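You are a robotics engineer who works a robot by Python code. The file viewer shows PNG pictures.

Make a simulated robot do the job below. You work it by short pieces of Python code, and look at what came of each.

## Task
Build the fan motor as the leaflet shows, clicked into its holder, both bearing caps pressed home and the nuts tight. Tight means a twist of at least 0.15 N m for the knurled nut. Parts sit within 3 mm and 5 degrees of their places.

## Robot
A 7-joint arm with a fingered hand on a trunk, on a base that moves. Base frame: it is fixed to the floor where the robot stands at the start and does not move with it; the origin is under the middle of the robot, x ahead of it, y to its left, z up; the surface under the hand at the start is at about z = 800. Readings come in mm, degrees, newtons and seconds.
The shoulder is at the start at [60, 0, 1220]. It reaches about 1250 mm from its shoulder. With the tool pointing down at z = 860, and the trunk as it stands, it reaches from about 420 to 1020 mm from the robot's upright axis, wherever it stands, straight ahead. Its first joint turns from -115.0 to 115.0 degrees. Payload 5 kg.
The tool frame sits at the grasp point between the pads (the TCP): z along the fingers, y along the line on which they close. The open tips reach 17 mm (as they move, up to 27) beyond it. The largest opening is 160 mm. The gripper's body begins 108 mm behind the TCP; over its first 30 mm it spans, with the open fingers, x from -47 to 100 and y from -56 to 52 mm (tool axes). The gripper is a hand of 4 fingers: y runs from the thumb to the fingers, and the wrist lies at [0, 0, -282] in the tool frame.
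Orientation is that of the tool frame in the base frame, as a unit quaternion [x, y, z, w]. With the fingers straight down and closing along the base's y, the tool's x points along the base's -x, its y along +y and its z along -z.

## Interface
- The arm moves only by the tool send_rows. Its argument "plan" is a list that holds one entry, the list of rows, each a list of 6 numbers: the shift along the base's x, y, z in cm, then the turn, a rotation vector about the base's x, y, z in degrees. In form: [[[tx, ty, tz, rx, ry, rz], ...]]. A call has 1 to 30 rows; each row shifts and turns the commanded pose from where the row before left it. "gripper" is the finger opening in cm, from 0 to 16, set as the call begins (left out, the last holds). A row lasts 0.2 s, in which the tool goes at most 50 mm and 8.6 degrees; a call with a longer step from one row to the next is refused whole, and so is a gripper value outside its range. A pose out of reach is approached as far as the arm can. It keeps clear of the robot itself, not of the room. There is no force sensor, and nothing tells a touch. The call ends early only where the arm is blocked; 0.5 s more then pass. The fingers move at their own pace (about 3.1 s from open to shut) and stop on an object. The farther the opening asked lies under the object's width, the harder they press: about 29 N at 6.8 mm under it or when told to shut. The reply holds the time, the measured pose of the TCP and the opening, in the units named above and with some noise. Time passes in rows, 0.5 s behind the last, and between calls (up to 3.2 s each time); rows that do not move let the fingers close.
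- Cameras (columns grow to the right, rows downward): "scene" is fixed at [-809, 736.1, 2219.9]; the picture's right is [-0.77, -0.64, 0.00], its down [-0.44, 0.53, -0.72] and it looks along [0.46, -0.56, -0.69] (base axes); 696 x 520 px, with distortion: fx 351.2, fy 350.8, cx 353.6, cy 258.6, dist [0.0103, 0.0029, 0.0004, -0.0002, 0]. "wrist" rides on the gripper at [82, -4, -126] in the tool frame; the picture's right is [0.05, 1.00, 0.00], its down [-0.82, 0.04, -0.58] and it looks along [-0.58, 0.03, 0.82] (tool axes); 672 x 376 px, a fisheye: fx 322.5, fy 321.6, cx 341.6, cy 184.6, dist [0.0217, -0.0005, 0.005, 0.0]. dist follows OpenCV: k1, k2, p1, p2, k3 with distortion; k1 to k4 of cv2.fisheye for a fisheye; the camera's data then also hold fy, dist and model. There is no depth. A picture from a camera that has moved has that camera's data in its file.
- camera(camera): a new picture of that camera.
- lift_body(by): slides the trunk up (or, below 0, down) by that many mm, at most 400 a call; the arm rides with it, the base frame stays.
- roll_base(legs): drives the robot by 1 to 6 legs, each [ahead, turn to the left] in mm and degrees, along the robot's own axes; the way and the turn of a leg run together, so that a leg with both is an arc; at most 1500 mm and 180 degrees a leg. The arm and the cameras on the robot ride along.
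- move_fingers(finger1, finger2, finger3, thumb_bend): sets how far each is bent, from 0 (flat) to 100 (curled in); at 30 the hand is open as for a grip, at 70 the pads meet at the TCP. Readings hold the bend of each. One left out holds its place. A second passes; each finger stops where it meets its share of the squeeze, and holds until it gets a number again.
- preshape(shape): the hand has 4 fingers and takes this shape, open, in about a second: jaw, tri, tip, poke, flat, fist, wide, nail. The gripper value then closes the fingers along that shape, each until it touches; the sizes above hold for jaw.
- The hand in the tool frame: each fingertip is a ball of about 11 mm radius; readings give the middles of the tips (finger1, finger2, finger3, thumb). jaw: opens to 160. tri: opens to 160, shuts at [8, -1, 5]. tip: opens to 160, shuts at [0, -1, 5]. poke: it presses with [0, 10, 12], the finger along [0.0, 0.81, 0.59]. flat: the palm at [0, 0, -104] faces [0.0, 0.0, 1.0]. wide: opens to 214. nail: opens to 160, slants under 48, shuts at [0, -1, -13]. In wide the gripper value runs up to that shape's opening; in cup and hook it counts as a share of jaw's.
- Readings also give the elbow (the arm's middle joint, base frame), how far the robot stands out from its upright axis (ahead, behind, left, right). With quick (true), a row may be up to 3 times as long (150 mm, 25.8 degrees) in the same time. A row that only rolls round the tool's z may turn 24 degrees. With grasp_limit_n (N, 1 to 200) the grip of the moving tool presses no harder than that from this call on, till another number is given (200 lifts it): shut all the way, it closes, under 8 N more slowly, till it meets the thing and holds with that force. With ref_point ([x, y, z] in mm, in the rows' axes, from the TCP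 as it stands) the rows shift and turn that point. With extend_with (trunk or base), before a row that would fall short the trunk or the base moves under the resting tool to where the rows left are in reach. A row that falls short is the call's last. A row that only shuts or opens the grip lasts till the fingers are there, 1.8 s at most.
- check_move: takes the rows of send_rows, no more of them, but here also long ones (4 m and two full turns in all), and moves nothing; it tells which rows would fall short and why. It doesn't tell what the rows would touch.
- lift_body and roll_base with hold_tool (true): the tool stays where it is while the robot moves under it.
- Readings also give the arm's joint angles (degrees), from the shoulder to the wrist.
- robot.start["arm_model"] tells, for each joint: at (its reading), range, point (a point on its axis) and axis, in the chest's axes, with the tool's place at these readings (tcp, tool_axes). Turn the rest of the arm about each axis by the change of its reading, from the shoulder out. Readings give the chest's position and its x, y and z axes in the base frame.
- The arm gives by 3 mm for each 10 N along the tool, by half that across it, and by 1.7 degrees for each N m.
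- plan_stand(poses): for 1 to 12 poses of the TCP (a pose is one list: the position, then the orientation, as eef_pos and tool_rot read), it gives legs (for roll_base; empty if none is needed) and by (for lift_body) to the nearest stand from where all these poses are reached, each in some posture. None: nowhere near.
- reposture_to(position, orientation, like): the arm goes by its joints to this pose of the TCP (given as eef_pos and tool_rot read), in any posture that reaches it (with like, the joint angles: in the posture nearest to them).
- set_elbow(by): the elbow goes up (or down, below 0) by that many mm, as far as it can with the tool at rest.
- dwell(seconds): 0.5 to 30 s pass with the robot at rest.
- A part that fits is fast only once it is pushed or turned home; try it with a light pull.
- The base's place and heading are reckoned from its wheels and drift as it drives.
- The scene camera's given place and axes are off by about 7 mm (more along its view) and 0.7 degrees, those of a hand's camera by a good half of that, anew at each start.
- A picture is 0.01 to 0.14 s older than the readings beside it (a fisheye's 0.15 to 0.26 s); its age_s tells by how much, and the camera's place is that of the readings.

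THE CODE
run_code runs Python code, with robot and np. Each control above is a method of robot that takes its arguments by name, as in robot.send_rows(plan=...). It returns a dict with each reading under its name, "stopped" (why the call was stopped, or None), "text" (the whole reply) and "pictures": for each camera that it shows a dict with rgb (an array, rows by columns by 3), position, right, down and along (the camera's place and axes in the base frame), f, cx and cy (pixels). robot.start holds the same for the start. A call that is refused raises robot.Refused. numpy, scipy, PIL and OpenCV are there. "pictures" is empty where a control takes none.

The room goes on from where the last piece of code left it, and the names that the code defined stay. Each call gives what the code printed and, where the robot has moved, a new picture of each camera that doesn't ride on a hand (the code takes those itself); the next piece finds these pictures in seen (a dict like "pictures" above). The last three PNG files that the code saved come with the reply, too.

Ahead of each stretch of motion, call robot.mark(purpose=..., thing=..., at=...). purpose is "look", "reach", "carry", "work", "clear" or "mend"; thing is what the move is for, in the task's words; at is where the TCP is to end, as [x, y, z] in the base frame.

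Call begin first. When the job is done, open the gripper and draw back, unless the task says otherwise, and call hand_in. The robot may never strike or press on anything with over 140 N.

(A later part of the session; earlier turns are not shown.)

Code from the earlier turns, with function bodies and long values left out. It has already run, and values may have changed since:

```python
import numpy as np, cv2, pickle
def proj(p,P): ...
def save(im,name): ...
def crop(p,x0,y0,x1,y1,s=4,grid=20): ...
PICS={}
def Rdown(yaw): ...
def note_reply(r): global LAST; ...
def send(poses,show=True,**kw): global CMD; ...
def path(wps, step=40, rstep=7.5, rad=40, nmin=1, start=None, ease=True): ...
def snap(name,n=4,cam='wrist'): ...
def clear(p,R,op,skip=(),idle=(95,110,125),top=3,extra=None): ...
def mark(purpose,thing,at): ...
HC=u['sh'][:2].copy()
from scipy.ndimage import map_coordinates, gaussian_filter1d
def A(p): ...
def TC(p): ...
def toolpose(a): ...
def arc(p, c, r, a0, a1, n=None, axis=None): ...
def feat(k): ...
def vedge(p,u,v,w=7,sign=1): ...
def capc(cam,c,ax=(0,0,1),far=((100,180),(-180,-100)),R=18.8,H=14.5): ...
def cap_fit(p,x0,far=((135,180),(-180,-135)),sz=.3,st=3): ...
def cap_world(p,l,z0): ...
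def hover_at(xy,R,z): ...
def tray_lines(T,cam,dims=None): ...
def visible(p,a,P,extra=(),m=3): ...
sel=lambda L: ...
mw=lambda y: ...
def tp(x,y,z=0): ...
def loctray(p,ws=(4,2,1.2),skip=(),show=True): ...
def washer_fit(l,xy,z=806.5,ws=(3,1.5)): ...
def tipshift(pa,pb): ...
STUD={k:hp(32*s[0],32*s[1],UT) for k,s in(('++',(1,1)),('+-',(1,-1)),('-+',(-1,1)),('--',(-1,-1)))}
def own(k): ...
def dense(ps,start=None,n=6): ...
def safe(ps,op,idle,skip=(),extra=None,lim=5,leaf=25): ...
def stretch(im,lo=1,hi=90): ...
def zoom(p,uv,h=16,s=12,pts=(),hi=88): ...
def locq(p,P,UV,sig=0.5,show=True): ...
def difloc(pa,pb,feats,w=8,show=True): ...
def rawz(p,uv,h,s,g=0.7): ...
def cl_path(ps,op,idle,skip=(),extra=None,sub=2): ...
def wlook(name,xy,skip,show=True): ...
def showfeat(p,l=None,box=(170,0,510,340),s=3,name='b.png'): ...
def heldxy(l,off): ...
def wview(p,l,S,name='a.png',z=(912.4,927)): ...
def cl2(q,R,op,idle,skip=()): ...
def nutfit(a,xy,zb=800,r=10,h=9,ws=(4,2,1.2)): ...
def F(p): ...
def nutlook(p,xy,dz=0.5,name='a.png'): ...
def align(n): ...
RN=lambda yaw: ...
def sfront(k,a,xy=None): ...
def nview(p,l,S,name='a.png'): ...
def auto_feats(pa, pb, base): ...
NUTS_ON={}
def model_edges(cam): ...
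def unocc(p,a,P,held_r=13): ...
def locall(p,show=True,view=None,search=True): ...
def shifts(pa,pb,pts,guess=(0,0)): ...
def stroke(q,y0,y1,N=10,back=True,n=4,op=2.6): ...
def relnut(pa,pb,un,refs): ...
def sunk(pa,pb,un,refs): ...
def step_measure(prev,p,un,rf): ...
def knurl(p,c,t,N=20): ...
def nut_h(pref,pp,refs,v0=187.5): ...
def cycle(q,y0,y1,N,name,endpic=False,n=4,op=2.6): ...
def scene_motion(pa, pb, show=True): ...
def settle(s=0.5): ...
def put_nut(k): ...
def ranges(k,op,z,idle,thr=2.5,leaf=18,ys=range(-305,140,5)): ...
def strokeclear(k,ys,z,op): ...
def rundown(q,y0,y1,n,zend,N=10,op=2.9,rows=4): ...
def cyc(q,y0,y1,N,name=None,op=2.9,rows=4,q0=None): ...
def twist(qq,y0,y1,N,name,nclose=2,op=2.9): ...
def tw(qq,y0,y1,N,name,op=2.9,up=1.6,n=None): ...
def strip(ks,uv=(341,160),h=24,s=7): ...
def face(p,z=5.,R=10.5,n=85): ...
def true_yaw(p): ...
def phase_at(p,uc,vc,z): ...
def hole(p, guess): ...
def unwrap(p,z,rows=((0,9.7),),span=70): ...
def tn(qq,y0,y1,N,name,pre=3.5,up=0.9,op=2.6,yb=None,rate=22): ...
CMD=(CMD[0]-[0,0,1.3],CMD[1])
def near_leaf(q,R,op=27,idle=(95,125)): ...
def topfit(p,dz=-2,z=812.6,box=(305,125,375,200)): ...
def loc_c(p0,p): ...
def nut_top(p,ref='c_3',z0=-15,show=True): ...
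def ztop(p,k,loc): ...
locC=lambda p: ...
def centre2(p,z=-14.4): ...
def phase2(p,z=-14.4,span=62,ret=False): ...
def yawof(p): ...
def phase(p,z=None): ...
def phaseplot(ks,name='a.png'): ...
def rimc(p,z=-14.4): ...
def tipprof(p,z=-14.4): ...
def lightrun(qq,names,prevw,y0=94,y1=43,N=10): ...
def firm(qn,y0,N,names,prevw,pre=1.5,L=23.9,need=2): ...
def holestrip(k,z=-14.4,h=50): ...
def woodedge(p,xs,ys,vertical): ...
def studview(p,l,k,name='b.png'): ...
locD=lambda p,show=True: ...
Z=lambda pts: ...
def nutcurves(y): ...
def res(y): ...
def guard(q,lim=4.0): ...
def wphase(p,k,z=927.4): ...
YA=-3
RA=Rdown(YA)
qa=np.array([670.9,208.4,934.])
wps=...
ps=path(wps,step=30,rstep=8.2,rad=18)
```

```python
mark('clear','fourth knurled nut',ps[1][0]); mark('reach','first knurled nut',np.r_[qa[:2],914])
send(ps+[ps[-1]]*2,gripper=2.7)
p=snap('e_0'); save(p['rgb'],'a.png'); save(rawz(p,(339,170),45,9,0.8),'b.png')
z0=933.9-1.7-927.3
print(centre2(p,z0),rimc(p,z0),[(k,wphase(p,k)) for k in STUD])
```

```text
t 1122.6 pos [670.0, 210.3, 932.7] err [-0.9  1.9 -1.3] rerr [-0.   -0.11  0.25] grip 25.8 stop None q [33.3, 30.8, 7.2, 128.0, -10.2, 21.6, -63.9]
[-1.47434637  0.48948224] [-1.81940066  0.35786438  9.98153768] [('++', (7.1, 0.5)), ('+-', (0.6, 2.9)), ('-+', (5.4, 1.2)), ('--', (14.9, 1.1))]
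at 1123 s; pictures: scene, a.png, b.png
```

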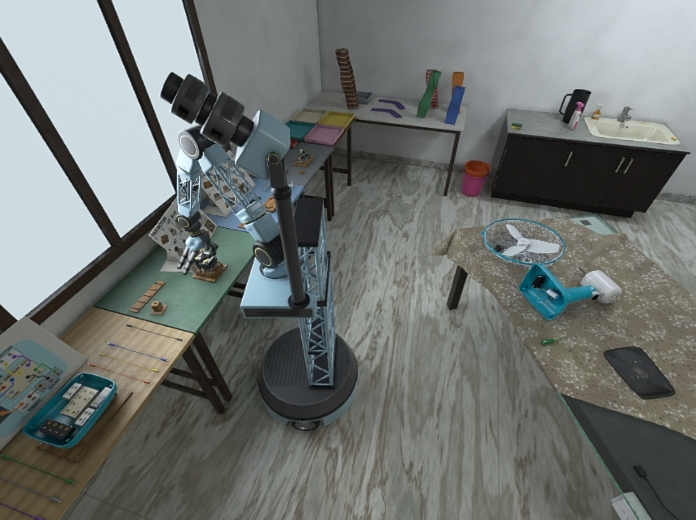

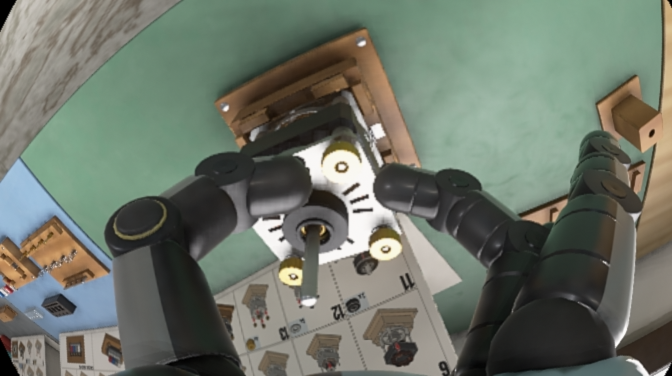

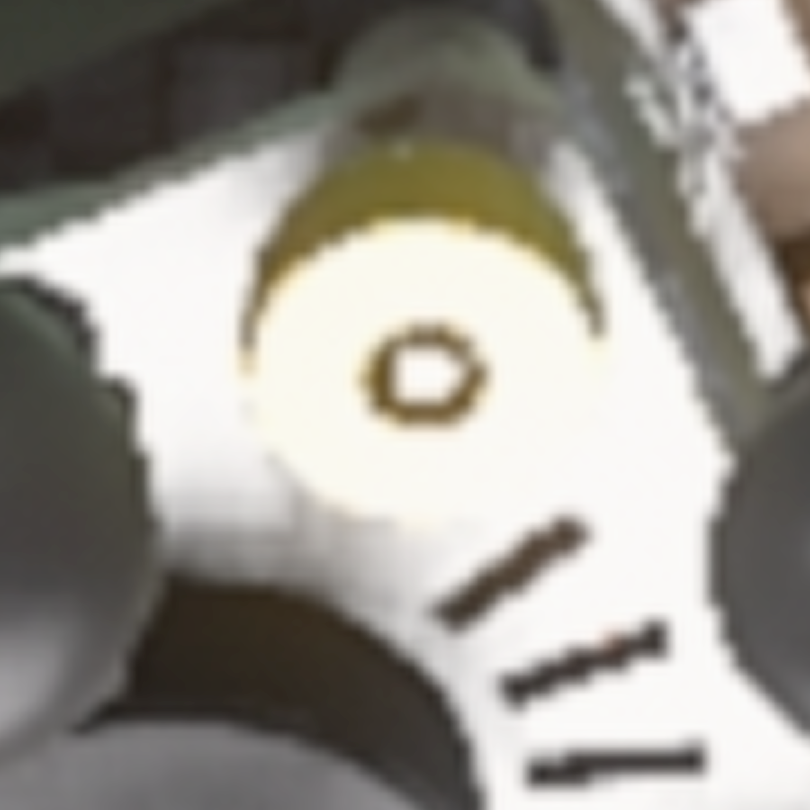

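```python
def blob(p,uv,h=9,dark=True):
    x0,y0=int(uv[0])-h,int(uv[1])-h; c=p['rgb'][y0:y0+2*h,x0:x0+2*h].astype(float)[...,2]
    w=np.clip((200-c) if dark else (c-130),0,None); yy,xx=np.mgrid[:2*h,:2*h]; w=w*(np.hypot(xx+x0+.5-uv[0],yy+y0+.5-uv[1])<h)
    return np.array([(w*xx).sum()/w.sum()+x0+.5,(w*yy).sum()/w.sum()+y0+.5])
UV=[blob(p,(341.3,166.7)),blob(p,(385.5,247)),blob(p,(290.5,274),8),blob(p,(361,42.5),7,False),blob(p,(226,108),7,False)]; print(np.round(UV,1))
P=[np.r_[STUD['-+'][:2],927.3],np.r_[STUD['++'][:2],927.3],np.r_[STUD['+-'][:2],927.3],feat('s-+'),feat('s--')]
l=locq(p,P,UV); e,Rt=toolpose(l); print('tcp',e.round(2),'stud in tool',Rt.inv().apply(P[0]-e).round(2))
```

```text
[[341.4 167.6]
 [386.  249.7]
 [291.5 274.2]
 [362.2  43.6]
 [226.  108.5]]
loc [-2.22  0.28  1.53 -0.24  0.58  0.05] res [[0.3, 0.4], [-1.2, -0.4], [1.6, 1.6], [-0.8, -0.3], [0.0, -1.0]]
tcp [667.67 209.24 934.13] stud in tool [-3.13  0.55  6.8 ]
at 1123 s; pictures: none, as the robot has not moved
```

```python
qn=np.r_[(qa+RA.apply([-1.6,0.7,0]))[:2],914.3]
send([(np.r_[qn[:2],z],RA) for z in (926,919,915.5,914.3,914.3,914.3)],gripper=2.5); print(guard(qn))
p=snap('e_1'); print(phase2(p),rimc(p)); save(rawz(p,(339,185),45,9,1.3),'b.png'); phaseplot(['e_1'])
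```

```text
t 1123.9 pos [671.5, 211.1, 914.0] err [-1.   2.1 -0.3] rerr [-0.   -0.11  0.25] grip 25.0 stop None q [32.5, 33.1, 6.4, 127.7, -10.8, 19.6, -63.4]
[0.3 0.4 1.2]
(0.7, array([ 0.9, -0.6]), 2.3) [ 0.42563211 -0.60955522 10.04129471]
e_1 0.7 [ 0.9 -0.6] 2.3 world 3.7
at 1124 s; pictures: scene, b.png, a.png
```

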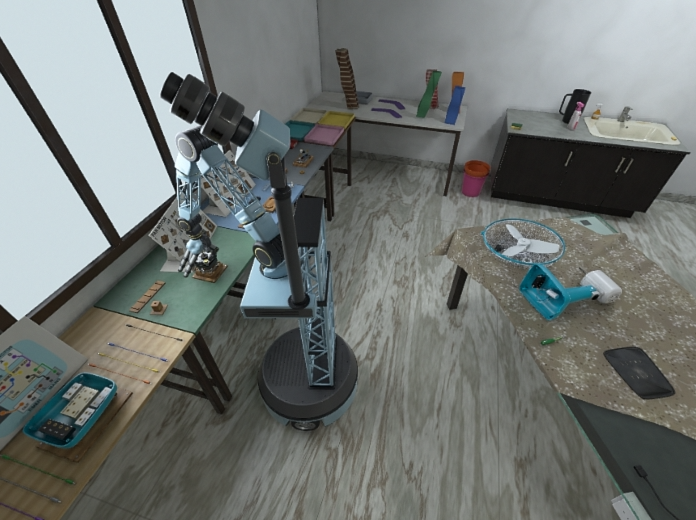

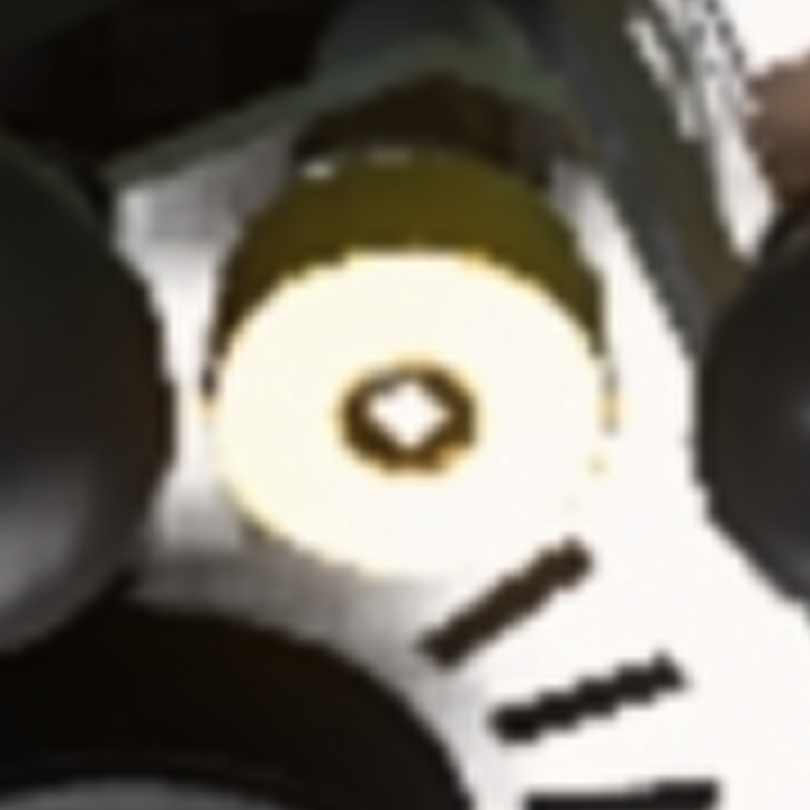

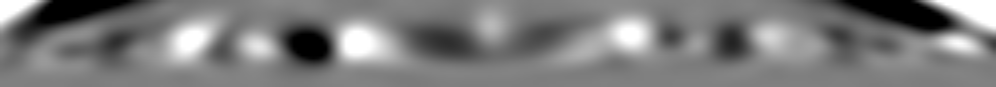

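```python
mark('work','first knurled nut',qn)
qn=qn+[-0.3,-0.1,-0.2]
pw=firm(qn,YA,17,['e_2'],3.7,L=23.9)
pw=firm(qn,YA,17,['e_3'],pw,L=13)
ks=['e_1','e_2','e_3']; phaseplot(ks); save(np.hstack([rawz(PICS[k],(340,184),27,8,1.5) for k in ks]),'b.png')
```

```text
t 1125.8 twist: apart 28.1 z -12.9 -14.7 err [ 8.9 -5.   0.6] [-0.   0.3  0.1] phase 5.4 world 8.4 [0.9 0. ]
    tip -1.15 d 4.7
turned [4.7]
t 1129.8 twist: apart 35.9 z -11.8 -13.4 err [ 3.4 -2.7  0.2] [-1.6 -1.  -0.6] phase 3.7 world 6.7 [ 0.1 -0.9]
    tip -1.25 d -1.7
turned [-1.7]
e_1 0.7 [ 0.9 -0.6] 2.3 world 3.7
e_2 5.4 [0.9 0. ] 0.8 world 8.4
e_3 3.7 [ 0.1 -0.9] 1.0 world 6.7
at 1132 s; pictures: scene, a.png, b.png
```

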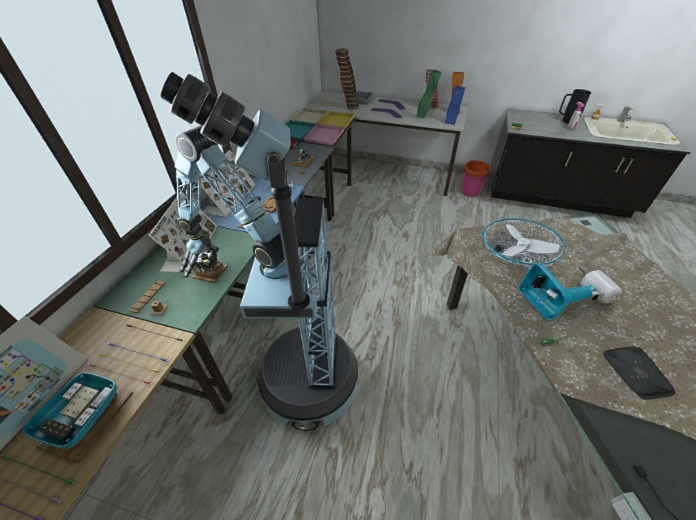

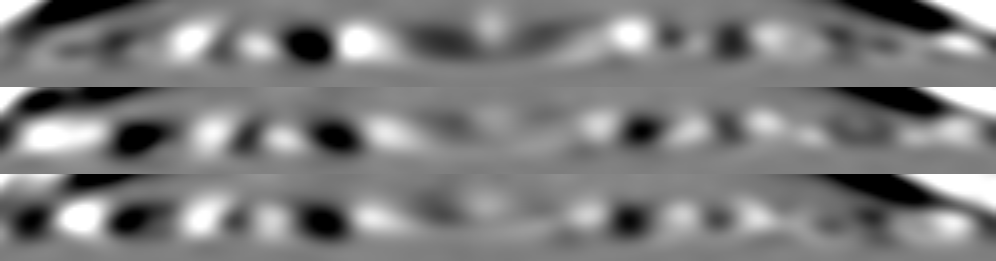

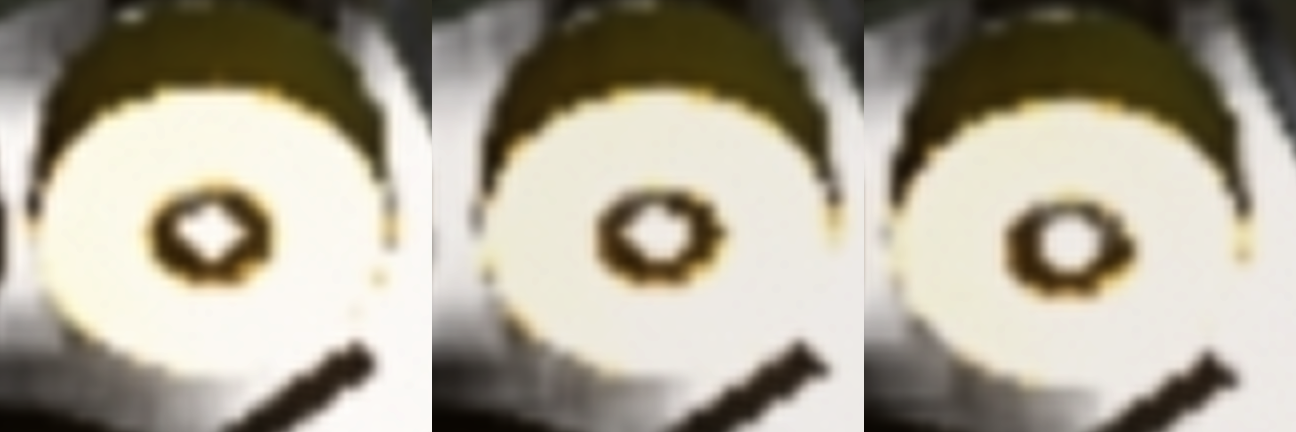

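```python
def overlay(p,l,box,s,g=0.6):
    im=(np.clip(crop(p,*box,s,0).astype(np.float32)/255,0,1)**g*255).astype(np.uint8).copy()
    def dots(P,col):
        for u_ in proj(l,P): cv2.circle(im,(int((u_[0]-box[0])*s),int((u_[1]-box[1])*s)),1,col,-1)
    dots(arc(l,np.r_[HC[:2],928.9],18.8,0,360,60),(255,0,0)); dots(arc(l,np.r_[HC[:2],976.],4,0,360,20),(255,0,0))
    for k in STUD: dots(arc(l,np.r_[STUD[k][:2],927.3],9.7,0,360,30),(0,80,255))
    for k in ['s++','s-+','s+-','s--']: dots(feat(k)[None],(255,0,255))
    return im
p=PICS['e_3']
UV=[np.ravel(proj(TC(p),np.r_[centre2(p),-14.4]))]
a=A(p); print([proj(a,feat(k)).round(1) for k in ('s-+','s--')])
for k in ('s-+','s--'): UV.append(blob(p,proj(a,feat(k))[0],7,False))
l=locq(p,[np.r_[STUD['-+'][:2],927.3],feat('s-+'),feat('s--')],UV)
save(overlay(p,l,(190,10,450,350),3,0.8),'a.png')
p=PICS['d_43']; l=locD(p); save(overlay(p,l,(260,0,520,220),4),'b.png')
p=PICS['c_56']; l=locC(p); save(overlay(p,l,(190,10,450,350),3),'c.png')
```

```text
[array([[362. ,  45.1]]), array([[216.8, 114.8]])]
loc [-1.24  0.45  3.03 -0.1   0.25 -0.01] res [[0.3, 0.4], [-1.7, -0.2], [0.1, -0.5]]
loc [ 0.48 -0.39  0.03 -0.28  0.08  0.01] res [[0.1, -0.2], [0.0, -0.3], [-0.1, 0.7], [-1.9, -0.0], [1.3, -0.5], [0.3, -0.1], [-0.2, 0.3]]
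loc [ 0.03  0.2   0.14 -0.02 -0.08 -0.06] res [[0.0, 0.1], [0.1, -0.0], [-0.1, -0.6], [-0.5, 0.0], [0.3, 0.3]]
at 1132 s; pictures: a.png, b.png, c.png
```

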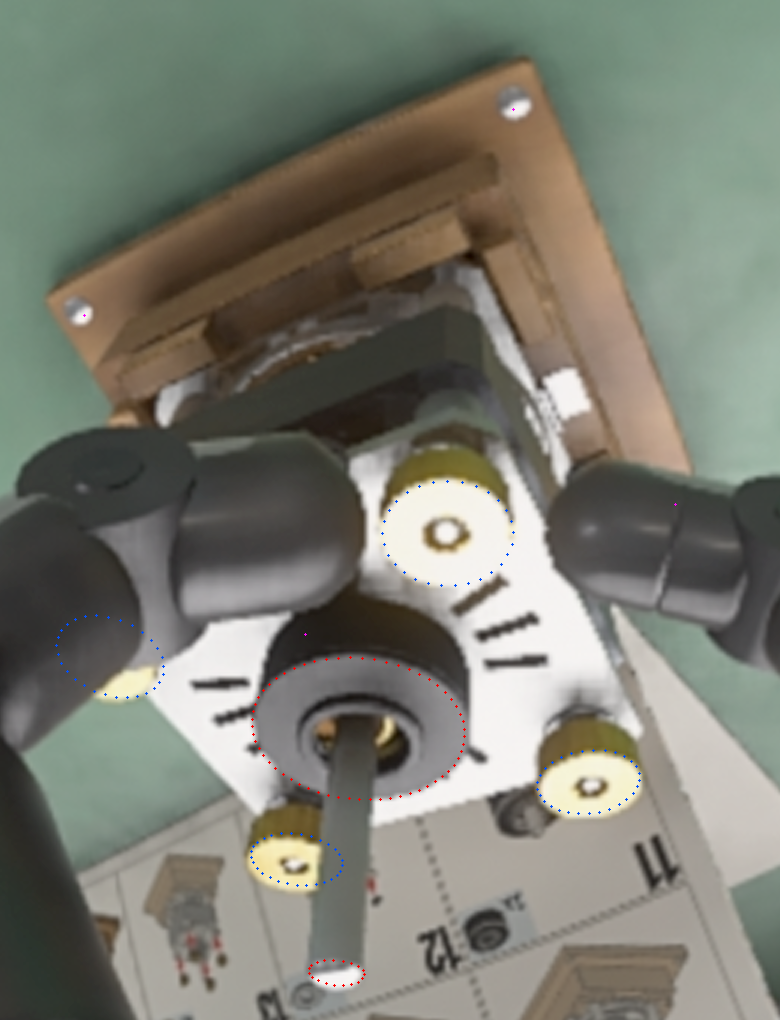

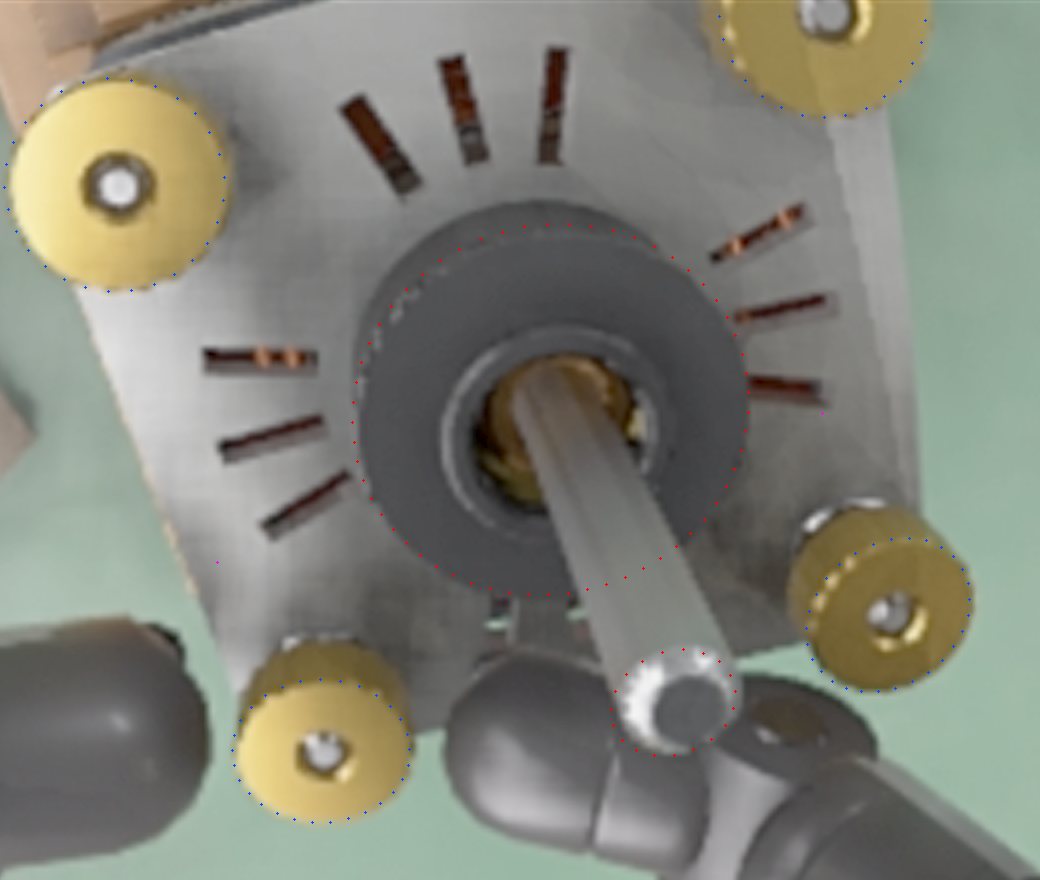

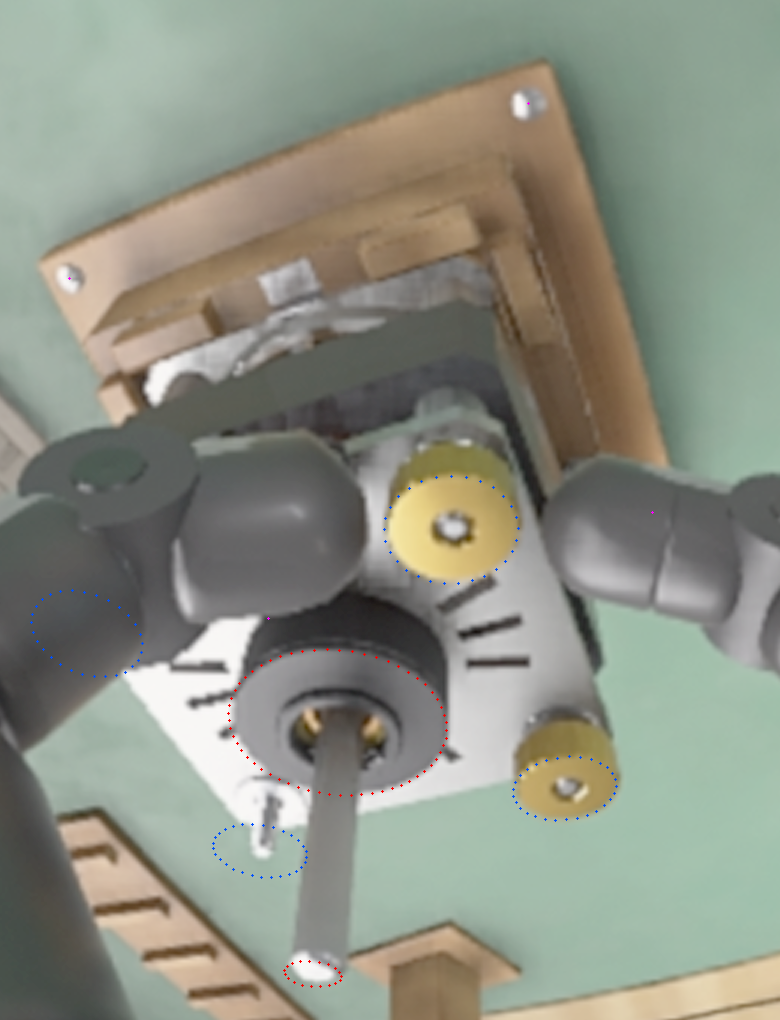

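```python
q0=CMD[0].copy(); qe=np.array([575.,205.,1040.])
ps1=[(np.r_[q0[:2],z],RA) for z in (924,940)]+[(np.array([668,209.5,960.]),RA)]
print(cl_path(ps1,27,(95,125),skip=('nut-+','stud1','fplate')))
ps2=path([(np.array([640,208,995.]),RA),(qe,RA)],step=35,start=ps1[-1])
print([clear(q,R,80,idle=(95,125),top=1)[0] for q,R in [ps1[-1]]+ps2])
mark('clear','fan motor',qe)
send(ps1,gripper=2.8,show=False); assert not LAST['stopped']
send(ps2+[ps2[-1]]*2,gripper=8.0,grasp_limit_n=200)
p=snap('fin'); save(p['rgb'],'a.png'); u_=proj(A(p),np.r_[HC[:2],890.])[0]; print(u_)
x0=int(np.clip(u_[0]-90,0,490)); y0=int(np.clip(u_[1]-90,0,196)); save(overlay(p,A(p),(x0,y0,x0+180,y0+180),5,0.9),'b.png')
```

```text
(8.4, 111.0)
[(23.2, 'nut--'), (38.5, 'nut--'), (66.8, 'nut-+'), (91.1, 'nut-+'), (117.4, 'nut-+'), (131.2, 'nut-+')]
t 1134.1 pos [573.7, 206.7, 1037.6] err [-1.3  1.7 -2.4] rerr [-0.11  0.    0.14] grip 81.7 stop None q [35.5, 11.8, 12.3, 139.0, -5.5, 29.5, -64.9]
[329.06897013 202.44359603]
at 1134 s; pictures: scene, a.png, b.png
```

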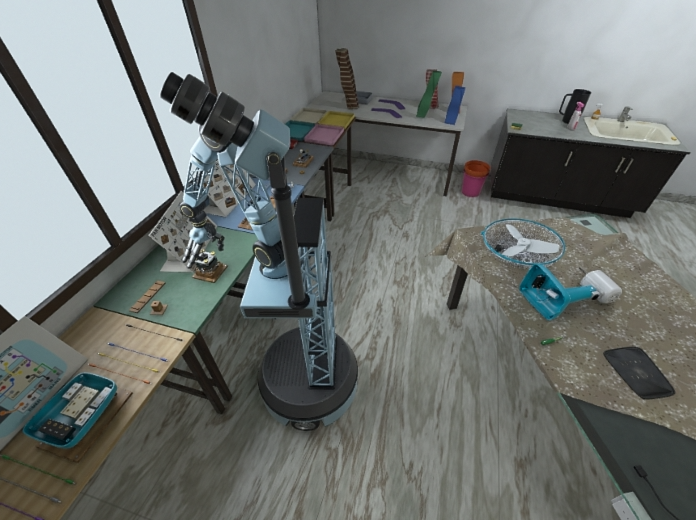

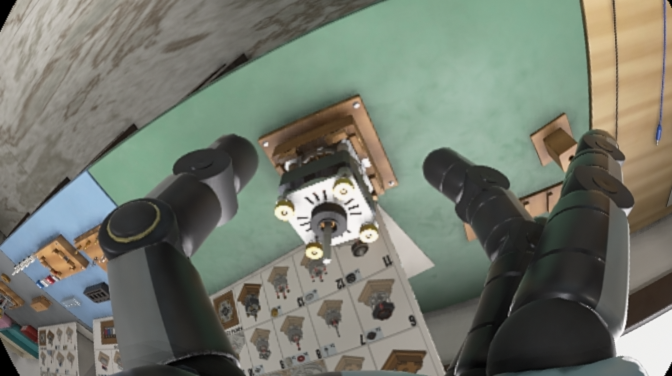

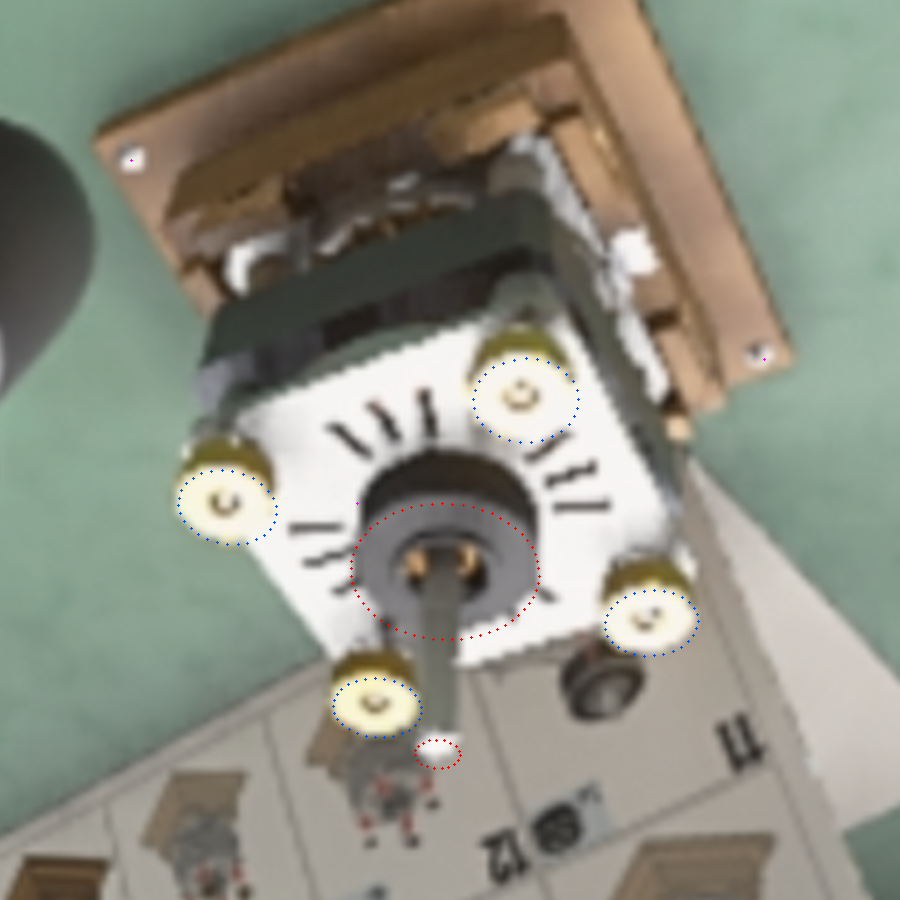

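Request:
hand_in()

```text
Handed in.
```

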